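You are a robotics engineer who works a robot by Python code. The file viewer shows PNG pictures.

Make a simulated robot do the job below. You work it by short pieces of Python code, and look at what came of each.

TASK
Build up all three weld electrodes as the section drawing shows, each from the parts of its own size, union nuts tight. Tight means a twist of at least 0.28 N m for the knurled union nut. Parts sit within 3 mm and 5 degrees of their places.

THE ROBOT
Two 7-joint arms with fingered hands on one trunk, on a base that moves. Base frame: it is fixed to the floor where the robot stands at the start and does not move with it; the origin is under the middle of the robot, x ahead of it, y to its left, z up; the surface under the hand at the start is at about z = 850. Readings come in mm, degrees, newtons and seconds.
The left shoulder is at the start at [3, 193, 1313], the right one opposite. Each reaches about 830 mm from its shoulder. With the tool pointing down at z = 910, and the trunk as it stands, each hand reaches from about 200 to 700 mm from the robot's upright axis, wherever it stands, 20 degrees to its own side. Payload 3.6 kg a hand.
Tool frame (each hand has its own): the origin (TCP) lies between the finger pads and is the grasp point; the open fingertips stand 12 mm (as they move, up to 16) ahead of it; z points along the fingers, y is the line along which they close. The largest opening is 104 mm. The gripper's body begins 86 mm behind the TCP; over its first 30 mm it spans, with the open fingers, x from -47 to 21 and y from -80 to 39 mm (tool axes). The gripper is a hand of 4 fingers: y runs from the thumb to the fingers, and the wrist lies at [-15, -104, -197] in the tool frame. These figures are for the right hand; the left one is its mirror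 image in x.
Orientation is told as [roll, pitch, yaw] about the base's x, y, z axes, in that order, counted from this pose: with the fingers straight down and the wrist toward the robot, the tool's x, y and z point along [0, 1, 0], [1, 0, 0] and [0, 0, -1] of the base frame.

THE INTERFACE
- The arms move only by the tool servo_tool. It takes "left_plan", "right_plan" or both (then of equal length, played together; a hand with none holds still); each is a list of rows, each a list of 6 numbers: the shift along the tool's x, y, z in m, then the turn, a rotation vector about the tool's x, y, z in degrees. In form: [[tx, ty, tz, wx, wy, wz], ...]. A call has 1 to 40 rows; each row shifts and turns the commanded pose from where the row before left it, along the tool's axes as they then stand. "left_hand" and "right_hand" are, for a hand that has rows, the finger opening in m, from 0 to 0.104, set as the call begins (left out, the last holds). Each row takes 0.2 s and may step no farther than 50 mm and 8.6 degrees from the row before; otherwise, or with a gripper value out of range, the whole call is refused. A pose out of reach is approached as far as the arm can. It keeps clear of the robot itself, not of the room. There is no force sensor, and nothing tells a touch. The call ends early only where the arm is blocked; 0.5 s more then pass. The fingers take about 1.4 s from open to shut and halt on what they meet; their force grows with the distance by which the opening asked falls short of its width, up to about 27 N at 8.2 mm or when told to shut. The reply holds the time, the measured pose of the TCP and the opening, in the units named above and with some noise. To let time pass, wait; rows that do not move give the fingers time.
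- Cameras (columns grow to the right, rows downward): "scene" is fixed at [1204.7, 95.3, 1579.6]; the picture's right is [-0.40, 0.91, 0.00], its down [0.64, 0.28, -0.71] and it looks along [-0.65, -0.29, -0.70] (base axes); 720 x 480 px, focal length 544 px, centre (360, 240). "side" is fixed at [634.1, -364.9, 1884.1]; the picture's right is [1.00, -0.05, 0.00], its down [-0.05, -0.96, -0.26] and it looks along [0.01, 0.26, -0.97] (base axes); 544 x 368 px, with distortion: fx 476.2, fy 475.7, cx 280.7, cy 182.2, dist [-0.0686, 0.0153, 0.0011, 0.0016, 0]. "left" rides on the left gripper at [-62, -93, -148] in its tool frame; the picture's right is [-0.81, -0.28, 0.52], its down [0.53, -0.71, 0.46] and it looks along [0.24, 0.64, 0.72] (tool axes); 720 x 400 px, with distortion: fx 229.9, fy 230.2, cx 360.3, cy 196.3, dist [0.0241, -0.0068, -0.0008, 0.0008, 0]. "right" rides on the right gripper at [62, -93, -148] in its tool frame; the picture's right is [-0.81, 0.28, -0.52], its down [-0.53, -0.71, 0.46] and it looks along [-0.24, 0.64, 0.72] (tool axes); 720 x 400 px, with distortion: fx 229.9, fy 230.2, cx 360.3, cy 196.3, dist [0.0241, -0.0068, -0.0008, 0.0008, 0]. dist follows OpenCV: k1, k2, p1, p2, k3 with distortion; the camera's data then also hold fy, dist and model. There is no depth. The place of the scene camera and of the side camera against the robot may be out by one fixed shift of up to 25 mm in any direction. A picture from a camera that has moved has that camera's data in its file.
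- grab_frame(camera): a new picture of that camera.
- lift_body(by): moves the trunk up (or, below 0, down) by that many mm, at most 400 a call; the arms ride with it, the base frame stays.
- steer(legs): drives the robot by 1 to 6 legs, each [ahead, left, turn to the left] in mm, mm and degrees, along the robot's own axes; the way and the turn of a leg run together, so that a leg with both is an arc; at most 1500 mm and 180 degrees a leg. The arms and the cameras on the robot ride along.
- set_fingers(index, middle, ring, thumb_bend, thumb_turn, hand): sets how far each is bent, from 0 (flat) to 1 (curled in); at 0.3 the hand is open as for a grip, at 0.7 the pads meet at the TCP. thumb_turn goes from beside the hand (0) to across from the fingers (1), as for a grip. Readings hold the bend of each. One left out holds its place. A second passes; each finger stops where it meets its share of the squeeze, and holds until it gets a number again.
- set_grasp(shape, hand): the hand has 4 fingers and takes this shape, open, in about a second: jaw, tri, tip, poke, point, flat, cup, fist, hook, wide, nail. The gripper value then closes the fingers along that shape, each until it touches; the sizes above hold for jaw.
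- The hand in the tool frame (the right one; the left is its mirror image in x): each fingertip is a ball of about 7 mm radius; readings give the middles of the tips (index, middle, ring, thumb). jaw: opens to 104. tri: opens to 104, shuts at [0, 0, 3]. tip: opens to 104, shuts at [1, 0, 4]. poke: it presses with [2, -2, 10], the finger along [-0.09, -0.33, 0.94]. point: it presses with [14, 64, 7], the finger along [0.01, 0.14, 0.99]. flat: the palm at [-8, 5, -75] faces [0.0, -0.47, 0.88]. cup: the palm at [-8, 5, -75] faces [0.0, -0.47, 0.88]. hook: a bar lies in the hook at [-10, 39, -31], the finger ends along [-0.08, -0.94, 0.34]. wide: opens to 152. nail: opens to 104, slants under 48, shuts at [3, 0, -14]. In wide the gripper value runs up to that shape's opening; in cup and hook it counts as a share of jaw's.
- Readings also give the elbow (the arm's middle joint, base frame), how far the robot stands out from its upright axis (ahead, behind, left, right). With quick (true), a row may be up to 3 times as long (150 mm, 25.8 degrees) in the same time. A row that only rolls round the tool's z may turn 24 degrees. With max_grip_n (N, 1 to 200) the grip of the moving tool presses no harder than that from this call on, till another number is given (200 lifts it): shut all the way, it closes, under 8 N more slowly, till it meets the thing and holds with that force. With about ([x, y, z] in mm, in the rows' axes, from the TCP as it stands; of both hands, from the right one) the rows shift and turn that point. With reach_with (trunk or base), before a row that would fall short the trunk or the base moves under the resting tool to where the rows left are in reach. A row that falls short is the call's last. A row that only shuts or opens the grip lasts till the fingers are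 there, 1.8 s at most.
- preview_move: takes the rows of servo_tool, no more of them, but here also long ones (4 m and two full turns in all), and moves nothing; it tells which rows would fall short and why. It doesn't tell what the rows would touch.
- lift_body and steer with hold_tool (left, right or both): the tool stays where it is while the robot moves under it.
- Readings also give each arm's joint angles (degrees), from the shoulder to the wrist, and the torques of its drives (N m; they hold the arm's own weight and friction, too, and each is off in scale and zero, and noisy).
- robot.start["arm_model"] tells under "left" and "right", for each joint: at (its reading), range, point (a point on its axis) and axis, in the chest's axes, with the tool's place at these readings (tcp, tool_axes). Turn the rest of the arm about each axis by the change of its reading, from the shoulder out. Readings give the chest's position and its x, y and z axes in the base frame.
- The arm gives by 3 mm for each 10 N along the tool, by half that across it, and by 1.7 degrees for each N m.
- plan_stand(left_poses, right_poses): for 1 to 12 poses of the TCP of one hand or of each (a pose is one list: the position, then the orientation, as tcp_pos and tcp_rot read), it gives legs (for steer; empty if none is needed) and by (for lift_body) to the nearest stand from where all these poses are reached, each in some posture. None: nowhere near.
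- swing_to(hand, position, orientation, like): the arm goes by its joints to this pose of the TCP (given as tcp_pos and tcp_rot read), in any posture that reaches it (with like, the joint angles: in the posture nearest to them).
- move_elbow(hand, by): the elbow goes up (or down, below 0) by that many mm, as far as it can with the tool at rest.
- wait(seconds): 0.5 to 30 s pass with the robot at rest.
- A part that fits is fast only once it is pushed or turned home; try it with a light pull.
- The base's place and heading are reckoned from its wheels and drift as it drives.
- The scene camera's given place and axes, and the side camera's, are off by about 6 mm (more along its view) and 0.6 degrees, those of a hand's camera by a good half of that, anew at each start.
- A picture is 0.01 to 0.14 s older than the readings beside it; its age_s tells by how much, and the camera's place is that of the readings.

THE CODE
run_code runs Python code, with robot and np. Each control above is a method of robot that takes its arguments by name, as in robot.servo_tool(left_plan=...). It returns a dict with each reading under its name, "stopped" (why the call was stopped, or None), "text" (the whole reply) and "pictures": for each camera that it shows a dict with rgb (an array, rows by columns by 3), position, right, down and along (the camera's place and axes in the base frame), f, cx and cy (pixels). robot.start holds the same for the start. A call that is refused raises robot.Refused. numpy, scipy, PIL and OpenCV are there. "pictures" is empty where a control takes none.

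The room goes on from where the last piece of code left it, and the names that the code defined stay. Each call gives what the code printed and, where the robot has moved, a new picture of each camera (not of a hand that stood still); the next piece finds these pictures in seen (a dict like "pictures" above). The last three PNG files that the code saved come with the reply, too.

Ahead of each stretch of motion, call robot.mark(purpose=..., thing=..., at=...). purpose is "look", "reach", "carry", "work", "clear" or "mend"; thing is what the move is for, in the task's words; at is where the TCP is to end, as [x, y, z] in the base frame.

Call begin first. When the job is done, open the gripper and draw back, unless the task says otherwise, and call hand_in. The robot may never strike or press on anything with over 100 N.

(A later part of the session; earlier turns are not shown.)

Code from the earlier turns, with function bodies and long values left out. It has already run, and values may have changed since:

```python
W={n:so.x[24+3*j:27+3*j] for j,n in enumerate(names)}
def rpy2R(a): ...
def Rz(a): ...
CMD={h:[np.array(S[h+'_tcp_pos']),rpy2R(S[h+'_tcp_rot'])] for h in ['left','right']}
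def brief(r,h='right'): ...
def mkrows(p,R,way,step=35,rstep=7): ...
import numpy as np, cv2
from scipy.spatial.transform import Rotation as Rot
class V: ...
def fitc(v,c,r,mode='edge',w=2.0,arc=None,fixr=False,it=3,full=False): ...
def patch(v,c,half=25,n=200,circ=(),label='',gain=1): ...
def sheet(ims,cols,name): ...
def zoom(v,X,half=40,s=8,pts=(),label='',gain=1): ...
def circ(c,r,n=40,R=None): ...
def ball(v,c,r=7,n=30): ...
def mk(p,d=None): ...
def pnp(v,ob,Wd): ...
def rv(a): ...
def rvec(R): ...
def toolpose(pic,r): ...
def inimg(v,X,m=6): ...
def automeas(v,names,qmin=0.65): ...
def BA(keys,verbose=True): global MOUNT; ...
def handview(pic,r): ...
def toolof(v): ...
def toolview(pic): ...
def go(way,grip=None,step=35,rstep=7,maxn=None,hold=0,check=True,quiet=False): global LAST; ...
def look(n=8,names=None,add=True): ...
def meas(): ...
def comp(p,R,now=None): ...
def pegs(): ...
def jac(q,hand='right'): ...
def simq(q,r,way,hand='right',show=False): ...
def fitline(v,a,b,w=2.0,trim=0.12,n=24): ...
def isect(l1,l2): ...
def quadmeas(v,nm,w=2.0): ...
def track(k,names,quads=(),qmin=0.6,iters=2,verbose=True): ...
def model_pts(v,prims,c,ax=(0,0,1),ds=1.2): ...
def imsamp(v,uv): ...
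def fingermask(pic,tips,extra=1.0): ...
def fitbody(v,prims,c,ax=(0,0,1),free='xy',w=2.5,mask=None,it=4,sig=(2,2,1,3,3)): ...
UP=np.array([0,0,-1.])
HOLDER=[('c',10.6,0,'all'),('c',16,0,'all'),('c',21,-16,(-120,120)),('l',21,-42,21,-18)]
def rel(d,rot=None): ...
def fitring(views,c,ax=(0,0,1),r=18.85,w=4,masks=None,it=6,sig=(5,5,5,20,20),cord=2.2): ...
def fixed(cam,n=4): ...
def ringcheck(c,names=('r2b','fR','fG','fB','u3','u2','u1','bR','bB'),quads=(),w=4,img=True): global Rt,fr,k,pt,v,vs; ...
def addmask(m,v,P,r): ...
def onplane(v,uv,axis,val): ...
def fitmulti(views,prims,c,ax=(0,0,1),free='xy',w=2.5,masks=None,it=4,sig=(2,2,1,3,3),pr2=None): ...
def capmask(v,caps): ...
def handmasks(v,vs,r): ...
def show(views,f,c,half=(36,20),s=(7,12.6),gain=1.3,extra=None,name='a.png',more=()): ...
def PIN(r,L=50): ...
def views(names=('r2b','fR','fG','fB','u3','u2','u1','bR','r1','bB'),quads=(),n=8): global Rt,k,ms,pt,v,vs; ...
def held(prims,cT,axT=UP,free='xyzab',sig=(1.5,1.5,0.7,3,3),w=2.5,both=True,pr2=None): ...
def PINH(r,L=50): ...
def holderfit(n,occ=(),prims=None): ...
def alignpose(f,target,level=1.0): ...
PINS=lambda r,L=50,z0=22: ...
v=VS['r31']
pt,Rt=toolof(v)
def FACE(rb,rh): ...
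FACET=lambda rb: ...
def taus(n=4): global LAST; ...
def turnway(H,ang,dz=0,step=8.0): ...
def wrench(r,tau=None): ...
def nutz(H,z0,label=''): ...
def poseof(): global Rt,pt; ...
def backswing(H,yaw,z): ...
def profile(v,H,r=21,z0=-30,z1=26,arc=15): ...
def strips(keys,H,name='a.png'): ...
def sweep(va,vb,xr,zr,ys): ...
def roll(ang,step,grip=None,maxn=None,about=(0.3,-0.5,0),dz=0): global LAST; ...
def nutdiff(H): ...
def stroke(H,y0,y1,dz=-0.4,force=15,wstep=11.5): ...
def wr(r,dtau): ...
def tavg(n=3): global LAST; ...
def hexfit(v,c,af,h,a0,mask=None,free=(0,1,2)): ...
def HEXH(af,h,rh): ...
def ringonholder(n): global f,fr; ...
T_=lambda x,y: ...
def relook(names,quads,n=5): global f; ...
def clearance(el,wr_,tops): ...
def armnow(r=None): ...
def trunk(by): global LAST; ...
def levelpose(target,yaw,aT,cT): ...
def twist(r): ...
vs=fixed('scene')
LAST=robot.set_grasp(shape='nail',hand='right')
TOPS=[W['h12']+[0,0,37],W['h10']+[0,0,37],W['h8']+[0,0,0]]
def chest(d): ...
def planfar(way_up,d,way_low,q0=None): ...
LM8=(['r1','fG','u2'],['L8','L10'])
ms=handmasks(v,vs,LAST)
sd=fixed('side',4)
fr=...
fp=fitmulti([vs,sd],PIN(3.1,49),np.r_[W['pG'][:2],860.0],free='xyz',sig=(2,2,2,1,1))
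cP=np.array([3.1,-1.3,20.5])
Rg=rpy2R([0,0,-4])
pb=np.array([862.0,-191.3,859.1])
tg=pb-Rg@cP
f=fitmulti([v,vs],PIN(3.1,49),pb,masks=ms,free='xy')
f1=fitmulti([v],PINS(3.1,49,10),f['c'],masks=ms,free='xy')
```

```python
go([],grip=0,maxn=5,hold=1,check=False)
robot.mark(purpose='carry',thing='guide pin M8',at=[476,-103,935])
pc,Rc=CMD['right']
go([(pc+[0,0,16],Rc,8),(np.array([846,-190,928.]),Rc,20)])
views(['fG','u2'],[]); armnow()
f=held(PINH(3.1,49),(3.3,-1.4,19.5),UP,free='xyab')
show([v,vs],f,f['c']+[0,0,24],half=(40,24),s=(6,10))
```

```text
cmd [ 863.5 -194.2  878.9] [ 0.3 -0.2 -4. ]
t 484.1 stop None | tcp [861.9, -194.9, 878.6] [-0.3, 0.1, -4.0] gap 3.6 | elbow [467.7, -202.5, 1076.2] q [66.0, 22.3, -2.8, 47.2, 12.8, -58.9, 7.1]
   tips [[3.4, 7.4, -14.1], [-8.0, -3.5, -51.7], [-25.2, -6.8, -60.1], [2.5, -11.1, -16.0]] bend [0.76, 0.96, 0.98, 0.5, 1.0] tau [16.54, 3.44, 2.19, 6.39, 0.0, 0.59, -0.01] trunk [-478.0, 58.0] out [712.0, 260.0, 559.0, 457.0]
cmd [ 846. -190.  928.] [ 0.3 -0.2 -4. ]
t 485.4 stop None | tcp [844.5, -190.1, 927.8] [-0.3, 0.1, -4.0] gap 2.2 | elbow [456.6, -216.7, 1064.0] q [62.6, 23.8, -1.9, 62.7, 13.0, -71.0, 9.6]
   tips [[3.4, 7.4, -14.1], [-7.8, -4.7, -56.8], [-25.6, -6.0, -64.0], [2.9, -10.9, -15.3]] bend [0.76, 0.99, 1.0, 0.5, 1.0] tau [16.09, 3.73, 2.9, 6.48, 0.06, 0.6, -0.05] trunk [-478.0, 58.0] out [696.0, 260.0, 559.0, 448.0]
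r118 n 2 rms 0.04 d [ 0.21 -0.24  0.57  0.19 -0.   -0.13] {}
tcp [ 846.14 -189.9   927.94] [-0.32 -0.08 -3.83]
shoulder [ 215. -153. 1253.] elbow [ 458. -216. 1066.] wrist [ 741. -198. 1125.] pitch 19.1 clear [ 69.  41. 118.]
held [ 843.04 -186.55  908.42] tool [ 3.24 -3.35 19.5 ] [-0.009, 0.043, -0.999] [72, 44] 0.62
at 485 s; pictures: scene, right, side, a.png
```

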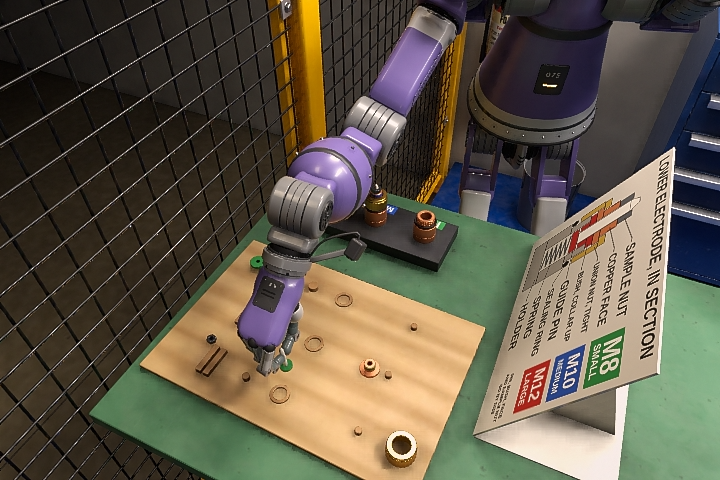

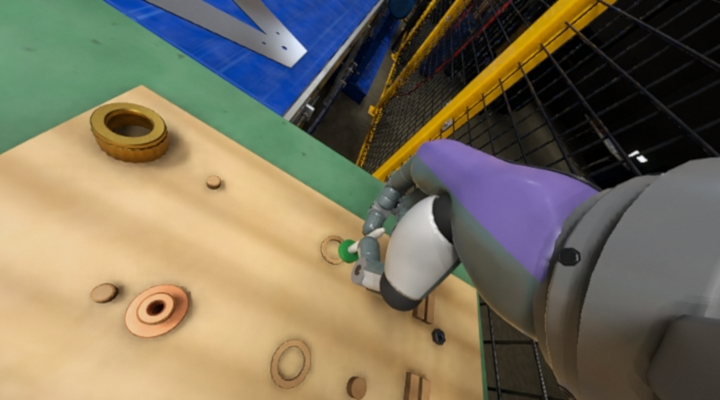

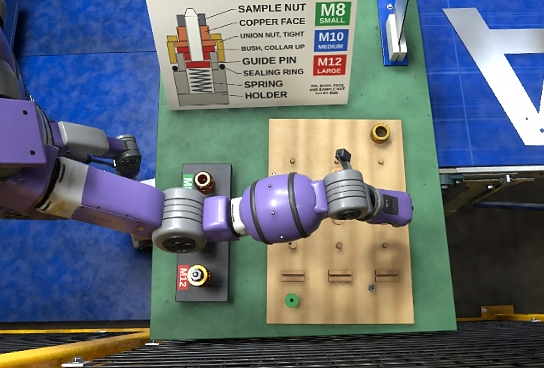

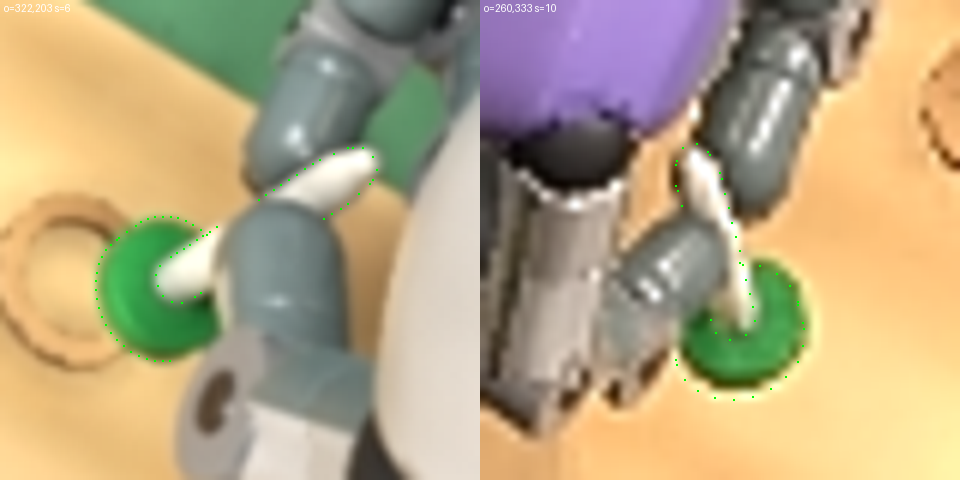

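```python
cP=f['cT'].copy(); aP=f['aT'].copy()
trunk(58)
def levelR(yaw,aT):
    R0_=rpy2R([0,0,yaw]); a=R0_@(aT/np.linalg.norm(aT)); w_=np.cross(a,[0,0,1]); return Rot.from_rotvec(w_).as_matrix()@R0_
Rp=levelR(14,aP*[0.7,0.7,1]); pp=W['h8']+[0,0,6]-Rp@cP+[0,0.5,-1.5]
way=[(np.array([700,-154,985.]),rpy2R([0,0,3])),(np.array([560,-122,972.]),rpy2R([0,0,11])),(pp+[16,-4,9],Rp,34),(pp,Rp,19)]
o=simq(LAST['right_joint angles'],LAST,[w[:2] for w in way],show=True)
go(way,step=38)
views(*LM8)
f=held(PINH(3.1,49),cP,aP,free='xyab')
fh=holderfit('h8',[(f['c'],f['c']+[0,0,6],10.5),(f['c'],f['c']+[0,0,49],4.5)],[('c',10.6,0,'all'),('c',16,0,'all'),('c',21,-50,'near'),('l',21,-48,21,-20)]); print('to go',W['h8']-f['c'],f['ax'])
show([v,vs],f,f['c']+[0,0,12],half=(42,24),s=(6,10.5),extra=[model_pts(x,HOLDER[:2],W['h8'])[0] for x in (v,vs)])
```

```text
t 486.6 stop None | tcp [845.6, -190.6, 984.4] [-0.1, 0.4, -3.9] gap 2.2 | elbow [453.5, -201.6, 1167.8] q [62.5, 20.3, -2.1, 41.9, 9.7, -61.8, 5.9]
   tips [[3.4, 7.4, -14.1], [-7.8, -4.7, -56.8], [-25.6, -6.0, -64.0], [2.3, -10.3, -14.7]] bend [0.76, 0.99, 1.0, 0.5, 1.0] tau [17.73, 2.97, 1.98, 6.51, 0.0, 0.58, 0.02] trunk [-536.0, 0.0] out [696.0, 260.0, 569.0, 448.0]
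shoulder [ 175. -162. 1311.] elbow [ 452. -198. 1168.] wrist [ 741. -198. 1181.] pitch 7.3 clear [165. 141. 197.]
left [403.9, 586.7, 1155.2] [-30.8, 504.7, 1355.7]
cmd by preview [ 846.   -190.17  987.14] guess [ 846. -190.  986.]
[ 700. -154.  985.] q [ 31.  21.   2.  97.  14. -85.  11.] elbow [ 343. -235. 1056.] wrist [ 596. -174. 1182.]
[ 560. -122.  972.] q [  8.  20.   3. 128.  15. -91.  13.] elbow [ 235. -257. 1018.] wrist [ 460. -157. 1169.]
[ 496. -107.  962.] q [ -5.  18.   2. 139.  12. -87.  13.] elbow [ 168. -265. 1015.] wrist [ 392. -147. 1156.]
[ 480. -103.  953.] q [ -8.  17.   0. 140.   9. -85.  14.] elbow [ 148. -265. 1016.] wrist [ 376. -143. 1147.]
cmd [ 479.7 -102.6  952.6] [-0.3 -1.7 14. ]
t 489.2 stop None | tcp [481.4, -103.1, 955.2] [-0.5, -1.6, 14.2] gap 2.6 | elbow [152.7, -269.4, 1017.1] q [-8.2, 17.7, 0.3, 140.3, 9.6, -85.4, 14.0]
   tips [[4.0, 6.0, -13.9], [-7.7, -3.6, -56.8], [-24.2, -4.8, -64.1], [3.1, -9.1, -15.9]] bend [0.76, 0.99, 1.0, 0.5, 1.0] tau [4.01, 1.79, 2.52, 5.72, -0.08, 0.66, -0.01] trunk [-536.0, 0.0] out [479.0, 260.0, 569.0, 349.0]
r119 n 6 rms 0.10 d [-0.19  0.1  -0.3  -0.06  0.08  0.08] {}
tcp [ 480.98 -103.11  955.  ] [-0.56 -1.63 14.01]
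held [ 477.45 -100.02  935.38] tool [ 4.04 -3.23 19.49] [-0.012, 0.021, -1.0] [69, 25] 0.66
holder fit-map [-0.13 -0.2   0.  ] [166] 0.78 tool [ 3.58 -4.88 26.33]
to go [-1.15 -0.67 -6.87] [-0.01 -0.    1.  ]
at 489 s; pictures: scene, right, left, side, a.png
```

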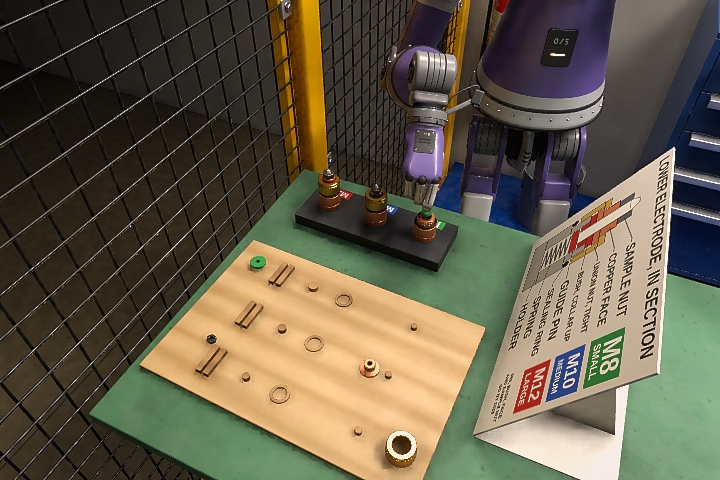

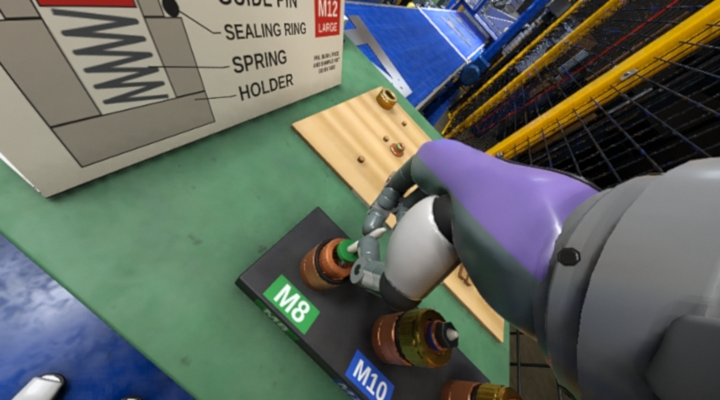

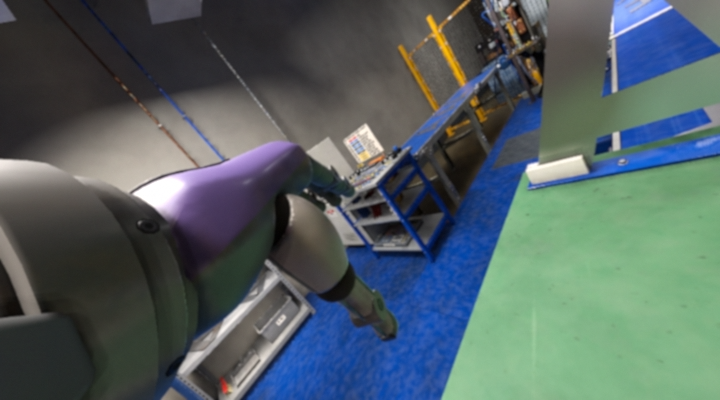

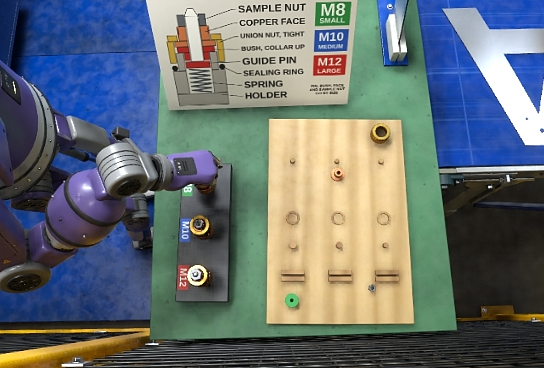

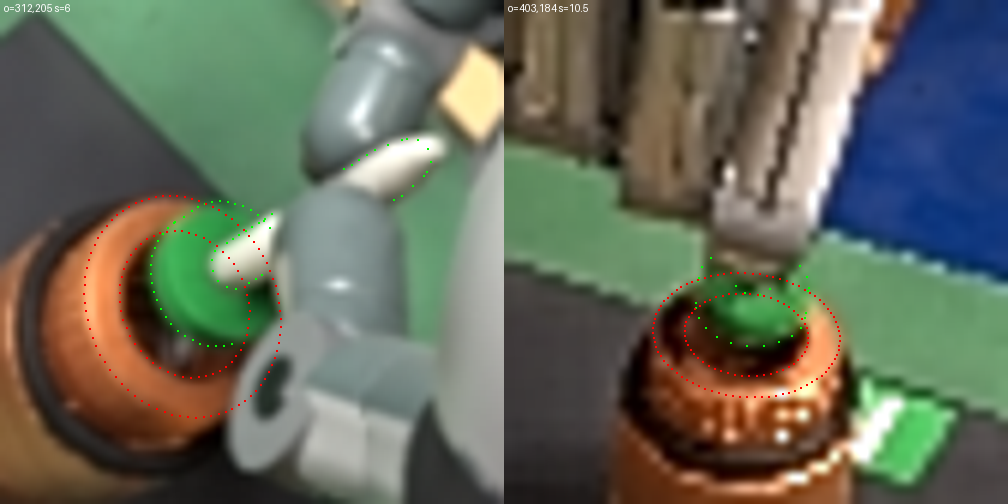

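```python
H=W['h8']+[-0.1,-0.05,0]
go([alignpose(f,H+[0,0,2.2],0.7)+(4.7,),alignpose(f,H+[0,0,-12.8],0.7)+(3.8,)])
cP=f['cT'].copy(); aP=f['aT'].copy()
views(*LM8)
g=held(PINS(3.1,50.3,16),cP,aP,free='xyab',both=False); print('base',g['c']-H,'tip',g['c']+g['ax']*50.3-H)
sheet([zoom(x,H+[0,0,14],hh,ss,[(g['P'][0],(0,255,0))],gain=1.5) for x,hh,ss in ((v,40,6),(vs,24,10))],2,'a.png')
```

```text
cmd [ 478.6 -103.2  932.9] [-0.4 -1.4 14. ]
t 490.8 stop None | tcp [478.3, -104.6, 934.4] [-0.4, -1.0, 14.1] gap 2.6 | elbow [141.1, -269.5, 1019.5] q [-10.2, 17.4, -0.1, 137.8, 8.8, -81.6, 13.7]
   tips [[4.0, 6.0, -13.9], [-7.7, -3.6, -56.8], [-24.2, -4.8, -64.1], [2.6, -10.7, -16.3]] bend [0.76, 0.99, 1.0, 0.5, 1.0] tau [2.59, 1.39, 2.52, 6.75, -0.11, 0.6, -0.04] trunk [-536.0, 0.0] out [479.0, 260.0, 569.0, 347.0]
r120 n 7 rms 0.18 d [ 0.12 -0.34 -0.01 -0.03  0.05  0.  ] {}
tcp [ 478.93 -104.57  935.17] [-0.52 -0.99 14.05]
held [ 475.2  -100.44  915.58] tool [ 5.09 -2.95 19.49] [-0.032, -0.004, -0.999] [29] 0.90
base [ -1.     0.3  -12.93] tip [-1.77 -1.07 37.35]
at 491 s; pictures: scene, right, side, a.png
```

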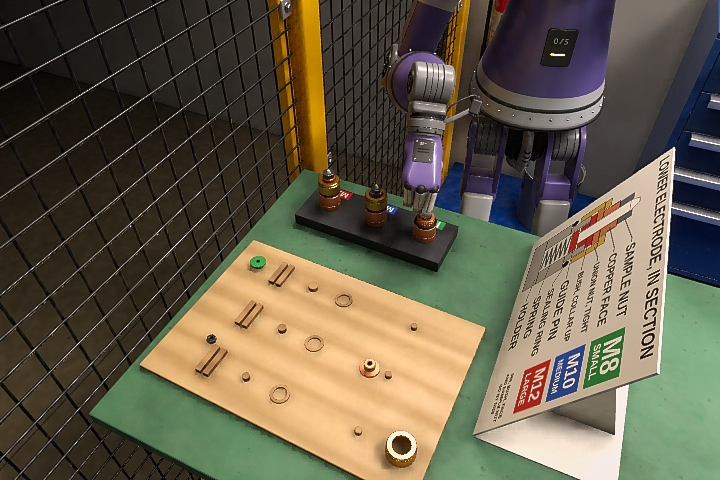

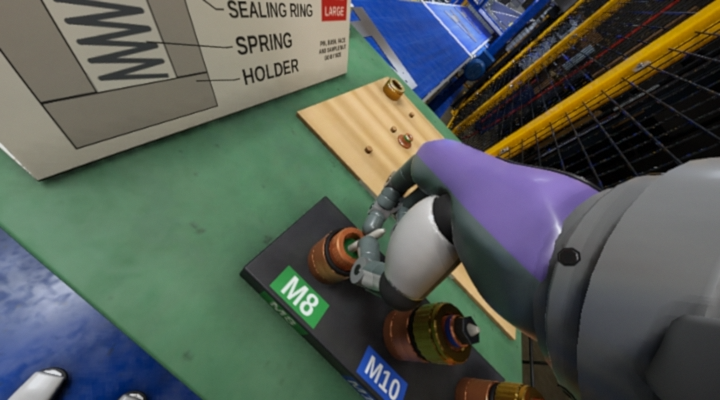

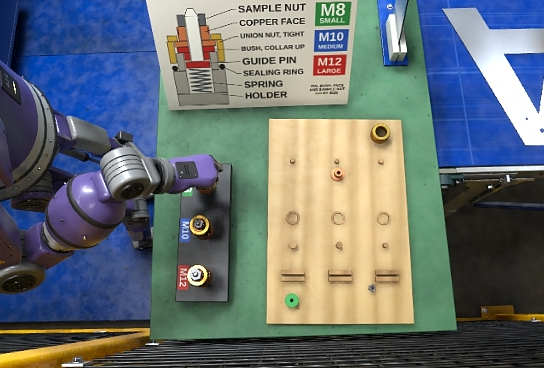

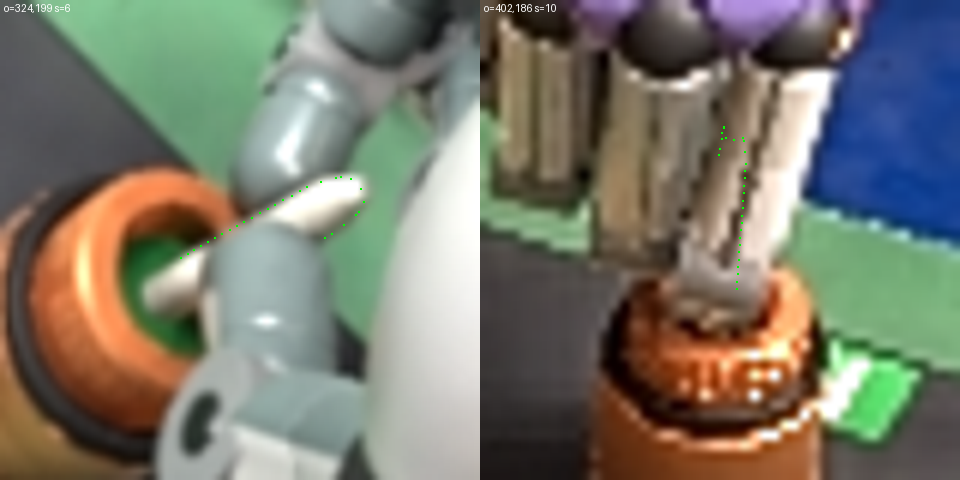

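```python
robot.mark(purpose='clear',thing='guide pin M8',at=[492,-108,982])
go([],grip=24,hold=1,check=False,quiet=True)
pc,Rc=CMD['right']
go([(pc+[0,0,34],rpy2R([0,0,14]),12),(pc+[16,-6,48],rpy2R([0,0,10]),22)])
robot.mark(purpose='reach',thing='bush M8',at=[650,-357,872])
LAST=robot.set_grasp(shape='tri',hand='right'); brief(LAST)
views(*LM8); sd=fixed('side',4)
fp=fitmulti([v,vs],PINS(3.1,50.3,20),H+[0,0,-13.2],free='xyzab',masks=ms,sig=(0.7,0.7,1,4,4)); tipG=fp['c']+fp['ax']*50.3; print('base',fp['c']-H,'tip',tipG-H,fp['n'],fp['inl'])
fb=fitmulti([vs,sd],[('c',14.1,12,(80,280)),('c',14.1,7.3,'near'),('c',3.7,12,'all')],W['bG']-[0,0,12],free='xy'); print('bush',fb['c'],fb['n'],fb['inl'])
sheet([zoom(x,H+[0,0,18],hh,ss,[(fp['P'][i],(255,0,0))],gain=1.3) for i,(x,hh,ss) in enumerate(((v,40,6),(vs,24,10)))]+[zoom(vs,W['bG'],16,15,[(fb['P'][0],(255,0,0))])],3,'a.png')
for yaw in (-10,-25,-35):
    way=[([560,-190,975],[0,0,10+(yaw-10)*0.35]),([635,-320,925],[0,0,yaw]),([650,-357,895],[0,0,yaw]),([650,-357,872],[0,0,yaw])]
    o=simq(LAST['right_joint angles'],LAST,way,show=True); print([clearance(e,w,TOPS).tolist() for q,e,w in o])
```

```text
cmd [ 494.6 -109.2  980.9] [ 0.  0. 10.]
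t 493.7 stop None | tcp [494.5, -109.9, 983.2] [-0.1, 0.3, 10.0] gap 24.3 | elbow [189.9, -257.6, 1014.1] q [-0.7, 17.7, 1.4, 141.1, 10.4, -96.0, 16.7]
   tips [[1.3, 20.3, -13.6], [-9.2, -3.7, -47.3], [-25.6, -7.1, -56.3], [1.6, -19.6, -15.5]] bend [0.71, 0.93, 0.95, 0.5, 1.0] tau [5.07, 2.2, 2.55, 5.67, -0.05, 0.58, -0.02] trunk [-536.0, 0.0] out [479.0, 260.0, 569.0, 350.0]
t 494.6 stop None | tcp [494.6, -109.9, 983.1] [-0.1, 0.2, 10.1] gap 98.9 | elbow [189.9, -257.6, 1014.1] q [-0.7, 17.8, 1.4, 141.1, 10.4, -95.9, 16.6]
   tips [[7.9, 57.7, 2.3], [-8.7, 54.3, 5.5], [-25.6, -7.1, -56.3], [1.1, -57.7, 1.9]] bend [0.31, 0.34, 0.95, 0.32, 0.97] tau [4.46, 2.08, 2.37, 6.04, -0.2, 0.7, 0.01] trunk [-536.0, 0.0] out [479.0, 260.0, 569.0, 350.0]
r121 n 6 rms 0.13 d [-0.12 -0.09  0.37 -0.07  0.17  0.17] {}
tcp [ 494.75 -110.27  983.13] [-0.22  0.1   9.81]
base [ -1.55  -0.05 -14.55] tip [-1.1  -0.08 35.75] [39, 22] 0.7704918032786885
bush [ 650.13 -356.81  858.93] [44, 44] 0.9090909090909091
[ 560 -190  975] q [  3.  22.  14. 128.  18. -90.  13.] elbow [ 218. -281. 1025.] wrist [ 456. -210. 1172.]
[ 635 -320  925] q [  9.  28.  22. 100.  20. -75.   9.] elbow [ 252. -302. 1041.] wrist [ 530. -317. 1122.]
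[ 650 -357  895] q [ 11.  30.  23.  89.  24. -67.   4.] elbow [ 262. -310. 1049.] wrist [ 545. -354. 1092.]
[ 650 -357  872] q [ 11.  29.  23.  85.  23. -63.   3.] elbow [ 260. -305. 1046.] wrist [ 545. -354. 1069.]
[[129.0, 125.0, 193.0], [71.0, 112.0, 209.0], [58.0, 117.0, 219.0], [42.0, 106.0, 210.0]]
[ 560 -190  975] q [  4.  21.  12. 128.  13. -92.  17.] elbow [ 219. -271. 1021.] wrist [ 455. -201. 1172.]
[ 635 -320  925] q [ 12.  23.  21. 102.   7. -79.  23.] elbow [ 259. -278. 1032.] wrist [ 534. -289. 1122.]
[ 650 -357  895] q [ 13.  26.  23.  91.  10. -71.  20.] elbow [ 267. -288. 1039.] wrist [ 549. -326. 1092.]
[ 650 -357  872] q [ 13.  25.  22.  88.   9. -67.  20.] elbow [ 264. -284. 1037.] wrist [ 549. -326. 1069.]
[[132.0, 122.0, 188.0], [67.0, 93.0, 186.0], [48.0, 95.0, 195.0], [32.0, 84.0, 186.0]]
[ 560 -190  975] q [  5.  20.  12. 129.  10. -93.  20.] elbow [ 220. -264. 1018.] wrist [ 455. -194. 1172.]
[ 635 -320  925] q [ 14.  21.  20. 101.  -2. -83.  31.] elbow [ 267. -262. 1029.] wrist [ 541. -272. 1122.]
[ 650 -357  895] q [ 15.  23.  22.  91.   1. -74.  30.] elbow [ 274. -274. 1035.] wrist [ 556. -309. 1092.]
[ 650 -357  872] q [ 15.  22.  21.  88.   0. -70.  30.] elbow [ 271. -270. 1033.] wrist [ 556. -309. 1069.]
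[[133.0, 121.0, 184.0], [66.0, 81.0, 171.0], [45.0, 81.0, 180.0], [30.0, 70.0, 171.0]]
at 495 s; pictures: scene, right, side, a.png
```

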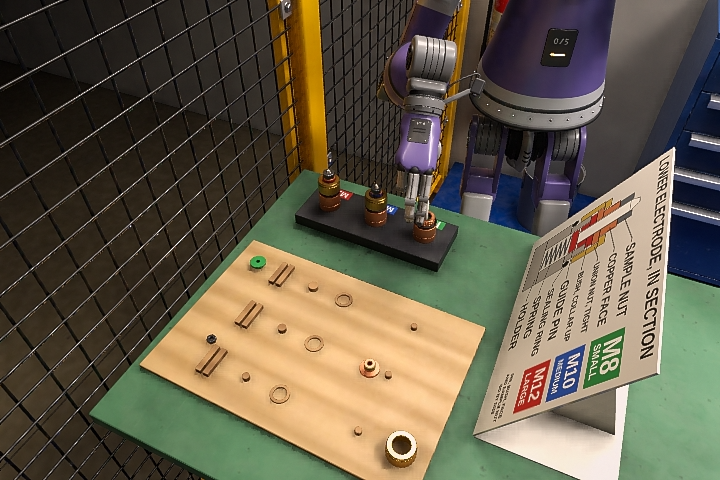

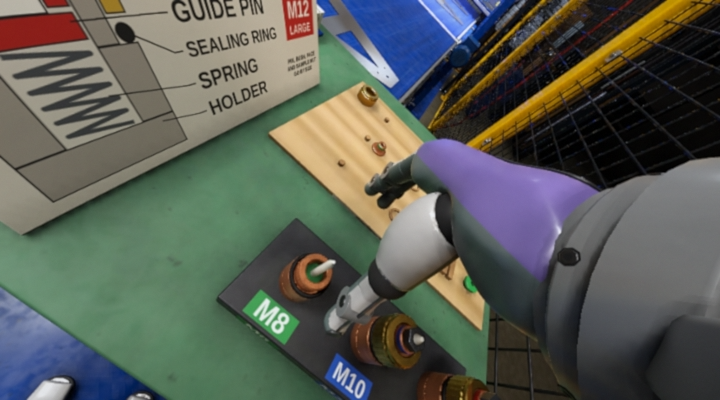

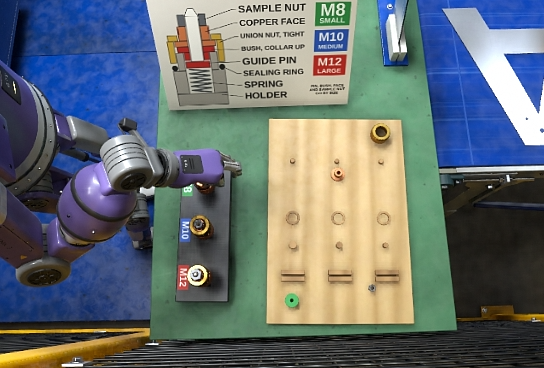

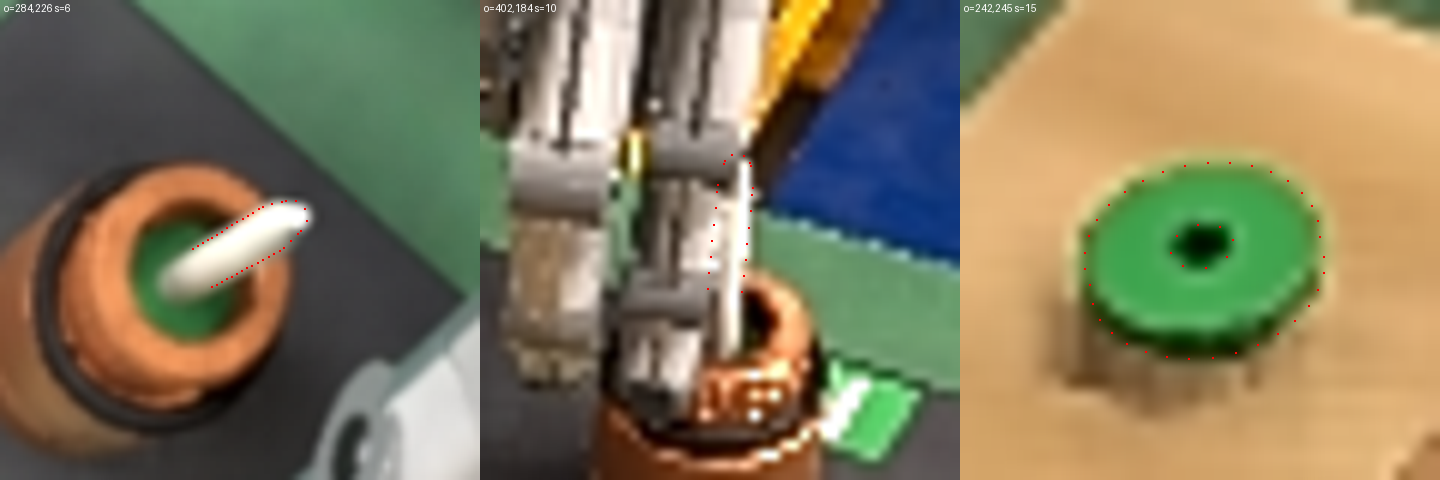

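```python
BUSHG=[('c',14.1,12,(80,280)),('c',14.1,7.3,'near'),('c',3.7,12,'all')]
bb=np.array([650.2,-356.8,859.0]); Rg=rpy2R([0,0,-12]); tg=bb+[0,0,9.5]-Rg@np.array([0,0.2,3.6])
way=[(np.array([562,-180,984.]),rpy2R([0,0,3])),(np.array([630,-310,932.]),rpy2R([0,0,-10])),(tg+[0,0,22],Rg,30)]
go(way,grip=40,step=40)
views(['bG'],[]); armnow()
f=fitmulti([v],BUSHG,bb,masks=ms,free='xy'); print(f['c'],f['n'],f['inl'],'tool',Rt.T@(f['c']-pt))
sheet([zoom(x,bb+[0,0,8],hh,ss,[(f['P'][0],(255,0,0))],gain=1.3) for i,(x,hh,ss) in enumerate(((v,40,6),(vs,24,10)))],2,'a.png')
```

```text
cmd [ 650.  -356.8  894.1] [  0.   0. -12.]
t 497.1 stop None | tcp [649.2, -358.6, 896.7] [0.0, 0.2, -12.2] gap 41.0 | elbow [258.7, -308.8, 1044.5] q [11.2, 29.3, 23.5, 89.3, 21.8, -67.6, 6.3]
   tips [[8.7, 26.9, 3.7], [-9.0, 27.6, 3.8], [-24.8, -7.1, -55.3], [-0.2, -28.6, 2.6]] bend [0.54, 0.54, 0.95, 0.53, 1.0] tau [8.3, 9.1, 3.94, 5.93, -0.1, 0.74, 0.0] trunk [-536.0, 0.0] out [479.0, 260.0, 569.0, 561.0]
no features
tcp [ 650.11 -358.66  896.72] [ -0.03   0.07 -12.18]
shoulder [ 176. -163. 1312.] elbow [ 262. -308. 1048.] wrist [ 545. -351. 1094.] pitch 7.2 clear [ 57. 115. 217.]
[ 651.34 -357.48  859.  ] [87] 0.8850574712643678 tool [ 1.44  1.   37.72]
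at 497 s; pictures: scene, right, side, a.png
```

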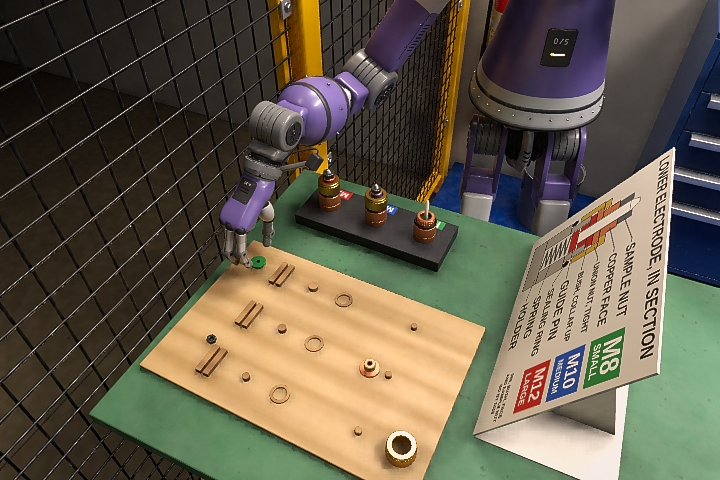

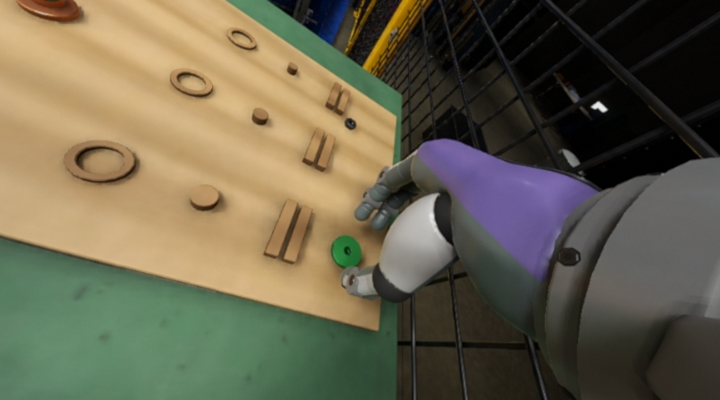

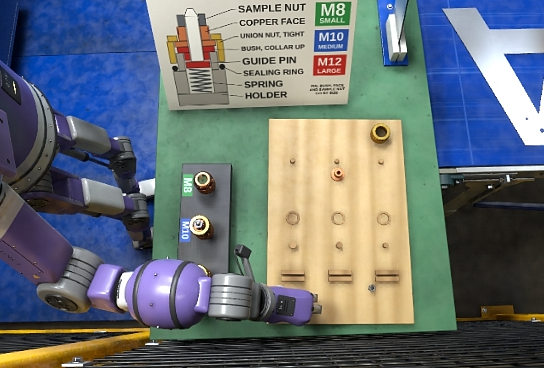

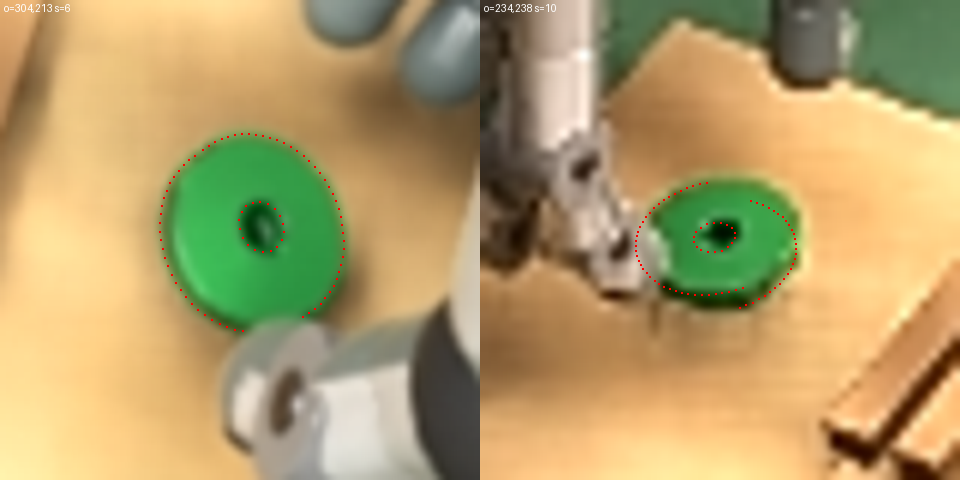

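```python
g=fitmulti([v],BUSHG,f['c'],masks=ms,free='xyz',sig=(3,3,3,1,1)); print(g['c'],Rt.T@(g['c']-pt))
bb2=np.array([650.9,-357.1,859.7]); tg=bb2+[0,0,9.5]-Rg@np.array([0,0.2,3.6])
go([comp(tg,Rg,(pt,Rt))+(11,)])
views([],[])
f=fitmulti([v],BUSHG,bb,masks=ms,free='xy'); print(f['c'],f['n'],f['inl'],'tool',Rt.T@(f['c']-pt))
g=fitmulti([v],BUSHG,f['c'],masks=ms,free='xyz',sig=(3,3,3,1,1)); print(g['c'],Rt.T@(g['c']-pt))
tp=np.array(LAST['right_fingertips'])@Rt.T+pt; print(tp[[0,1,3]])
sheet([zoom(x,bb+[0,0,8],hh,ss,[(f['P'][0],(255,0,0))]+[(ball(x,t,6.2),(0,255,255)) for t in tp[[0,1,3]]],gain=1.3) for i,(x,hh,ss) in enumerate(((v,40,6),(vs,24,10)))],2,'a.png')
```

```text
[ 650.95 -357.07  859.9 ] [ 1.75  0.54 36.82]
cmd [ 650.6 -355.2  870.2] [  0.   -0.1 -11.8]
t 498.2 stop None | tcp [650.7, -357.0, 873.2] [-0.1, 0.1, -11.7] gap 41.0 | elbow [260.8, -301.8, 1045.5] q [11.2, 28.2, 22.5, 85.7, 21.4, -63.5, 5.2]
   tips [[8.7, 26.9, 3.7], [-9.0, 27.6, 3.8], [-24.8, -7.1, -55.3], [-0.2, -28.6, 2.6]] bend [0.54, 0.54, 0.95, 0.53, 1.0] tau [8.41, 8.22, 3.53, 6.15, -0.06, 0.75, -0.03] trunk [-536.0, 0.0] out [479.0, 260.0, 569.0, 559.0]
no features
tcp [ 650.49 -356.46  872.71] [ -0.12   0.09 -11.74]
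[ 651.13 -357.34  859.  ] [94] 0.8723404255319149 tool [-0.69  0.83 13.71]
[ 650.85 -357.02  859.61] [-0.44  0.49 13.09]
[[ 678.59 -353.43  868.94]
 [ 675.67 -370.9   868.88]
 [ 622.44 -350.85  870.15]]
at 498 s; pictures: scene, right, side, a.png
```

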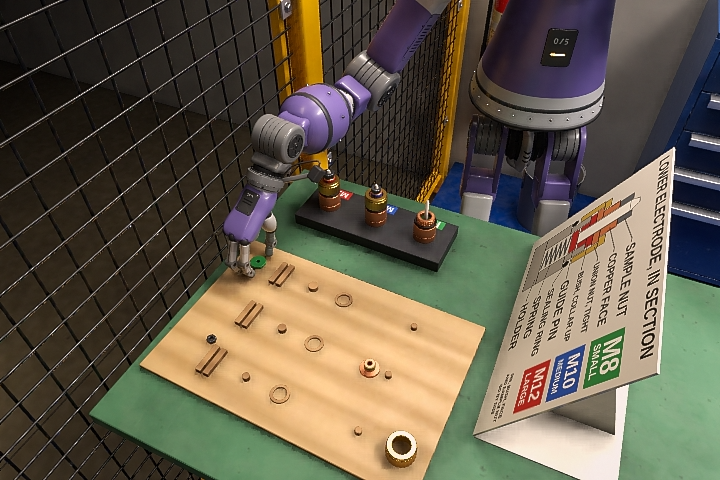

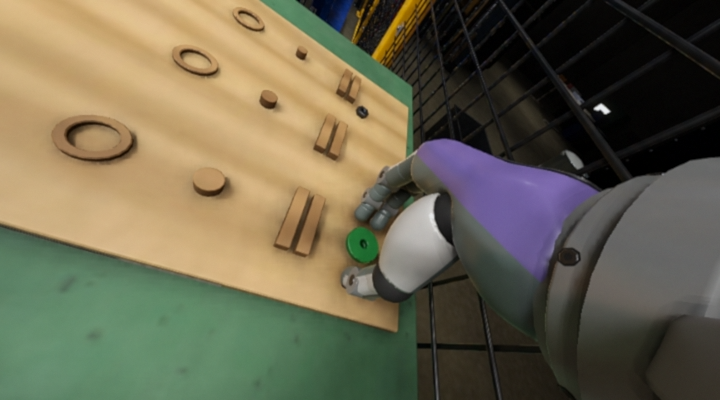

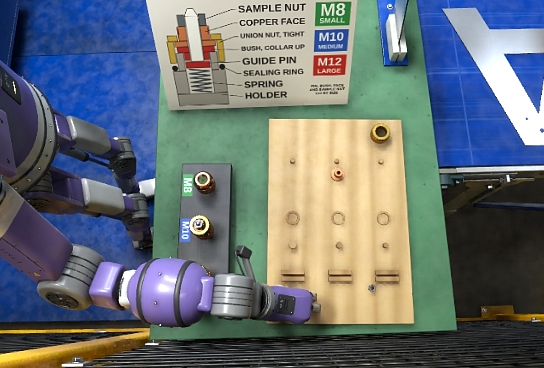

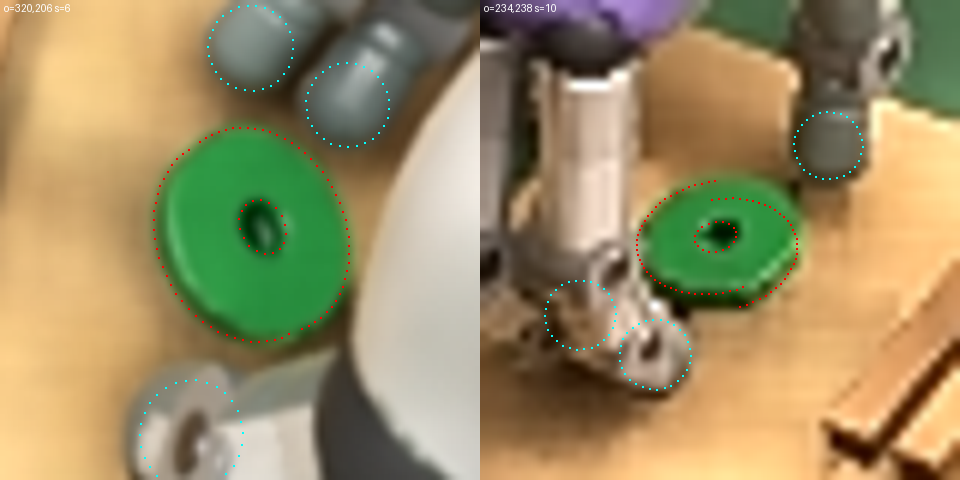

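```python
go([rel([0.1,-0.3,-0.3])],grip=0,maxn=5,hold=1,check=False)
robot.mark(purpose='carry',thing='bush M8',at=[476,-101,938])
go([rel([0,0,12])+(12,),rel([-2,10,36])+(24,)])
views([],[])
f=held(BUSHG,(0,0.3,12.9),UP,free='xyzab',both=False)
sheet([zoom(x,f['c']+[0,0,8],hh,ss,[(f['P'][0],(255,0,0))],gain=1.3) for i,(x,hh,ss) in enumerate(((v,40,6),(vs,24,10)))],2,'a.png')
cB=f['cT'].copy(); aB=f['aT'].copy()
for yaw in (22,32,40):
    Rp=rpy2R([0,0,yaw]); pp=H+[0,0,36.5+6]-Rp@cB
    way=[(np.array([620,-270,960.]),rpy2R([0,0,-12+0.25*(yaw+12)])),(np.array([555,-160,995.]),rpy2R([0,0,-12+0.7*(yaw+12)])),(pp+[16,-10,8],Rp),(pp,Rp)]
    print('yaw',yaw); o=simq(LAST['right_joint angles'],LAST,way,show=True)
```

```text
cmd [ 650.7 -355.5  869.9] [  0.   -0.1 -11.8]
t 499.7 stop None | tcp [650.9, -357.1, 873.3] [-0.2, 0.1, -11.8] gap 22.3 | elbow [260.8, -301.8, 1045.5] q [11.2, 28.2, 22.5, 85.7, 21.4, -63.5, 5.2]
   tips [[8.6, 16.1, 3.5], [-7.8, 16.9, 3.4], [-24.4, -7.1, -58.6], [0.4, -20.7, 2.6]] bend [0.63, 0.63, 0.97, 0.59, 1.0] tau [7.79, 8.41, 3.43, 6.77, 0.0, 0.72, -0.08] trunk [-536.0, 0.0] out [479.0, 260.0, 569.0, 559.0]
cmd [ 648.7 -345.5  905.9] [  0.   -0.1 -11.8]
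t 500.8 stop None | tcp [649.0, -345.8, 907.0] [-0.2, 0.0, -11.8] gap 21.9 | elbow [260.7, -304.1, 1046.3] q [11.3, 29.0, 22.8, 92.4, 21.1, -70.2, 7.6]
   tips [[9.0, 14.7, 3.4], [-7.8, 16.9, 3.4], [-24.9, -5.0, -63.2], [0.9, -21.5, 2.6]] bend [0.64, 0.63, 1.0, 0.59, 1.0] tau [7.49, 8.95, 4.14, 6.38, 0.03, 0.52, 0.09] trunk [-536.0, 0.0] out [479.0, 260.0, 569.0, 549.0]
no features
tcp [ 648.82 -345.61  907.11] [ -0.09   0.01 -11.82]
held [ 647.14 -345.72  894.22] tool [-0.43 -1.62 12.89] [-0.008, 0.011, -1.0] [72] 0.62
yaw 22
[ 620. -270.  960.] q [  9.  27.  19. 111.  22. -83.  10.] elbow [ 251. -300. 1040.] wrist [ 515. -279. 1157.]
[ 555. -160.  995.] q [  6.  25.  10. 130.  24. -93.  11.] elbow [ 234. -286. 1029.] wrist [ 456. -196. 1192.]
[ 494. -110.  992.] q [ -1.  23.   5. 141.  23. -94.   9.] elbow [ 198. -284. 1023.] wrist [ 402. -163. 1189.]
[ 478. -100.  984.] q [ -4.  21.   2. 143.  20. -92.  10.] elbow [ 181. -280. 1021.] wrist [ 386. -153. 1181.]
yaw 32
[ 620. -270.  960.] q [  9.  28.  20. 110.  25. -82.   8.] elbow [ 250. -305. 1042.] wrist [ 515. -283. 1157.]
[ 555. -160.  995.] q [  6.  27.  12. 129.  30. -91.   6.] elbow [ 235. -299. 1036.] wrist [ 461. -208. 1192.]
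[ 493. -110.  992.] q [ -1.  26.   7. 139.  33. -91.   2.] elbow [ 203. -300. 1031.] wrist [ 413. -178. 1189.]
[ 477. -100.  984.] q [ -4.  25.   5. 141.  30. -90.   3.] elbow [ 187. -297. 1028.] wrist [ 397. -168. 1181.]
yaw 40
[ 620. -270.  960.] q [  9.  29.  20. 110.  26. -81.   6.] elbow [ 250. -308. 1044.] wrist [ 516. -287. 1157.]
[ 555. -160.  995.] q [  6.  29.  12. 128.  36. -89.   1.] elbow [ 237. -308. 1041.] wrist [ 466. -217. 1192.]
[ 493. -109.  992.] q [ -0.  29.   8. 137.  41. -89.  -5.] elbow [ 209. -312. 1038.] wrist [ 423. -188. 1189.]
[477. -99. 984.] q [ -3.  27.   6. 139.  38. -88.  -4.] elbow [ 194. -308. 1035.] wrist [ 407. -178. 1181.]
at 501 s; pictures: scene, right, side, a.png
```

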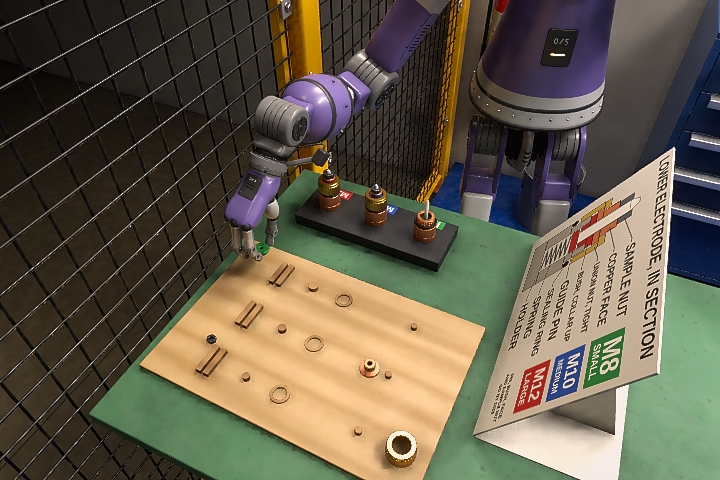

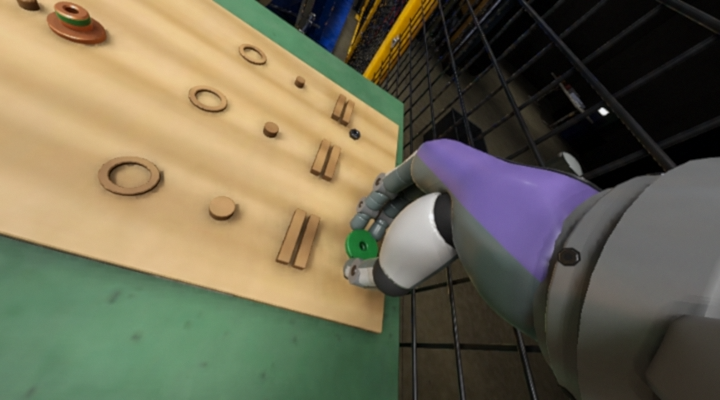

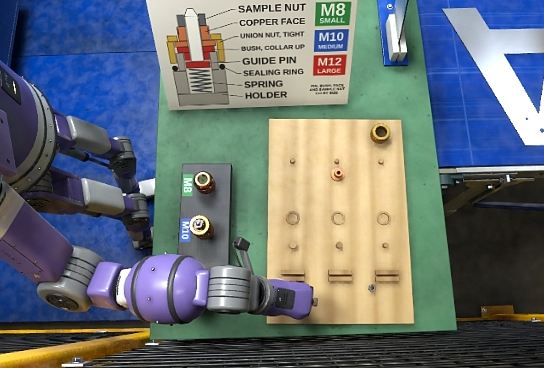

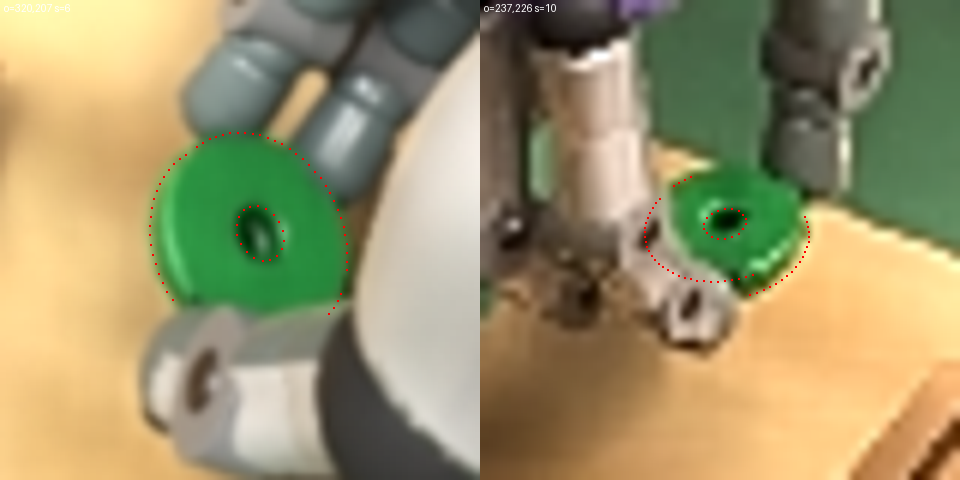

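```python
yaw=33; Rp=rpy2R([0,0,yaw]); tipG=H+[-0.6,0,36.4]; pp=tipG+[0,0,5.5]-Rp@cB+[-0.3,0.5,-2.0]
way=[(np.array([620,-270,958.]),rpy2R([0,0,-12+0.25*(yaw+12)])),(np.array([555,-160,988.]),rpy2R([0,0,-12+0.7*(yaw+12)])),(pp+[16,-9,5],Rp),(pp,Rp,19)]
go(way,step=38)
views(*LM8)
f=held(BUSHG,cB,aB,free='xyab',both=False)
m0=ms[0]|capmask(v,[(f['c']+[0,0,9],f['c']+[0,0,10],15.5),(f['c']+[0,0,2],f['c']+[0,0,4],10.5)])
fp=fitmulti([v,vs],[('l',3.1,18,3.1,43)],H+[-0.5,0,-13.4],free='xyab',masks=[m0,ms[1]],sig=(0.7,0.7,1,4,4)); tipG=fp['c']+fp['ax']*50; print('base',fp['c']-H,'tip',tipG-H,fp['n'],fp['inl'],'to go',tipG-f['c'])
sheet([zoom(x,H+[0,0,32],hh,ss,[(fp['P'][i],(255,0,0)),(f['P'][0],(0,0,255))],gain=1.3) for i,(x,hh,ss) in enumerate(((v,42,6),(vs,24,10.5)))],2,'a.png')
```

```text
cmd [476.4 -99.  981.3] [ 0.  0. 33.]
t 503.5 stop None | tcp [476.0, -99.9, 983.3] [0.0, 0.2, 33.1] gap 21.9 | elbow [188.5, -294.0, 1029.7] q [-3.7, 24.1, 5.3, 140.4, 30.7, -90.0, 0.9]
   tips [[9.0, 14.7, 3.4], [-7.8, 16.9, 3.4], [-24.9, -5.0, -63.2], [0.9, -21.5, 2.6]] bend [0.64, 0.63, 1.0, 0.59, 1.0] tau [4.49, 2.96, 3.0, 5.62, 0.05, 0.68, 0.02] trunk [-536.0, 0.0] out [479.0, 260.0, 569.0, 390.0]
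r125 n 5 rms 0.11 d [ 0.15 -0.64  0.    0.02  0.05  0.04] {}
tcp [476.91 -99.41 983.72] [-0.04  0.1  32.99]
held [ 475.68 -100.85  970.82] tool [-0.52 -1.79 12.89] [-0.003, 0.021, -1.0] [73] 0.66
base [ -0.56  -0.28 -13.4 ] tip [-3.01  0.09 36.54] [25, 11] 0.7777777777777778 to go [-2.48  0.2  -5.77]
at 504 s; pictures: scene, right, side, a.png
```

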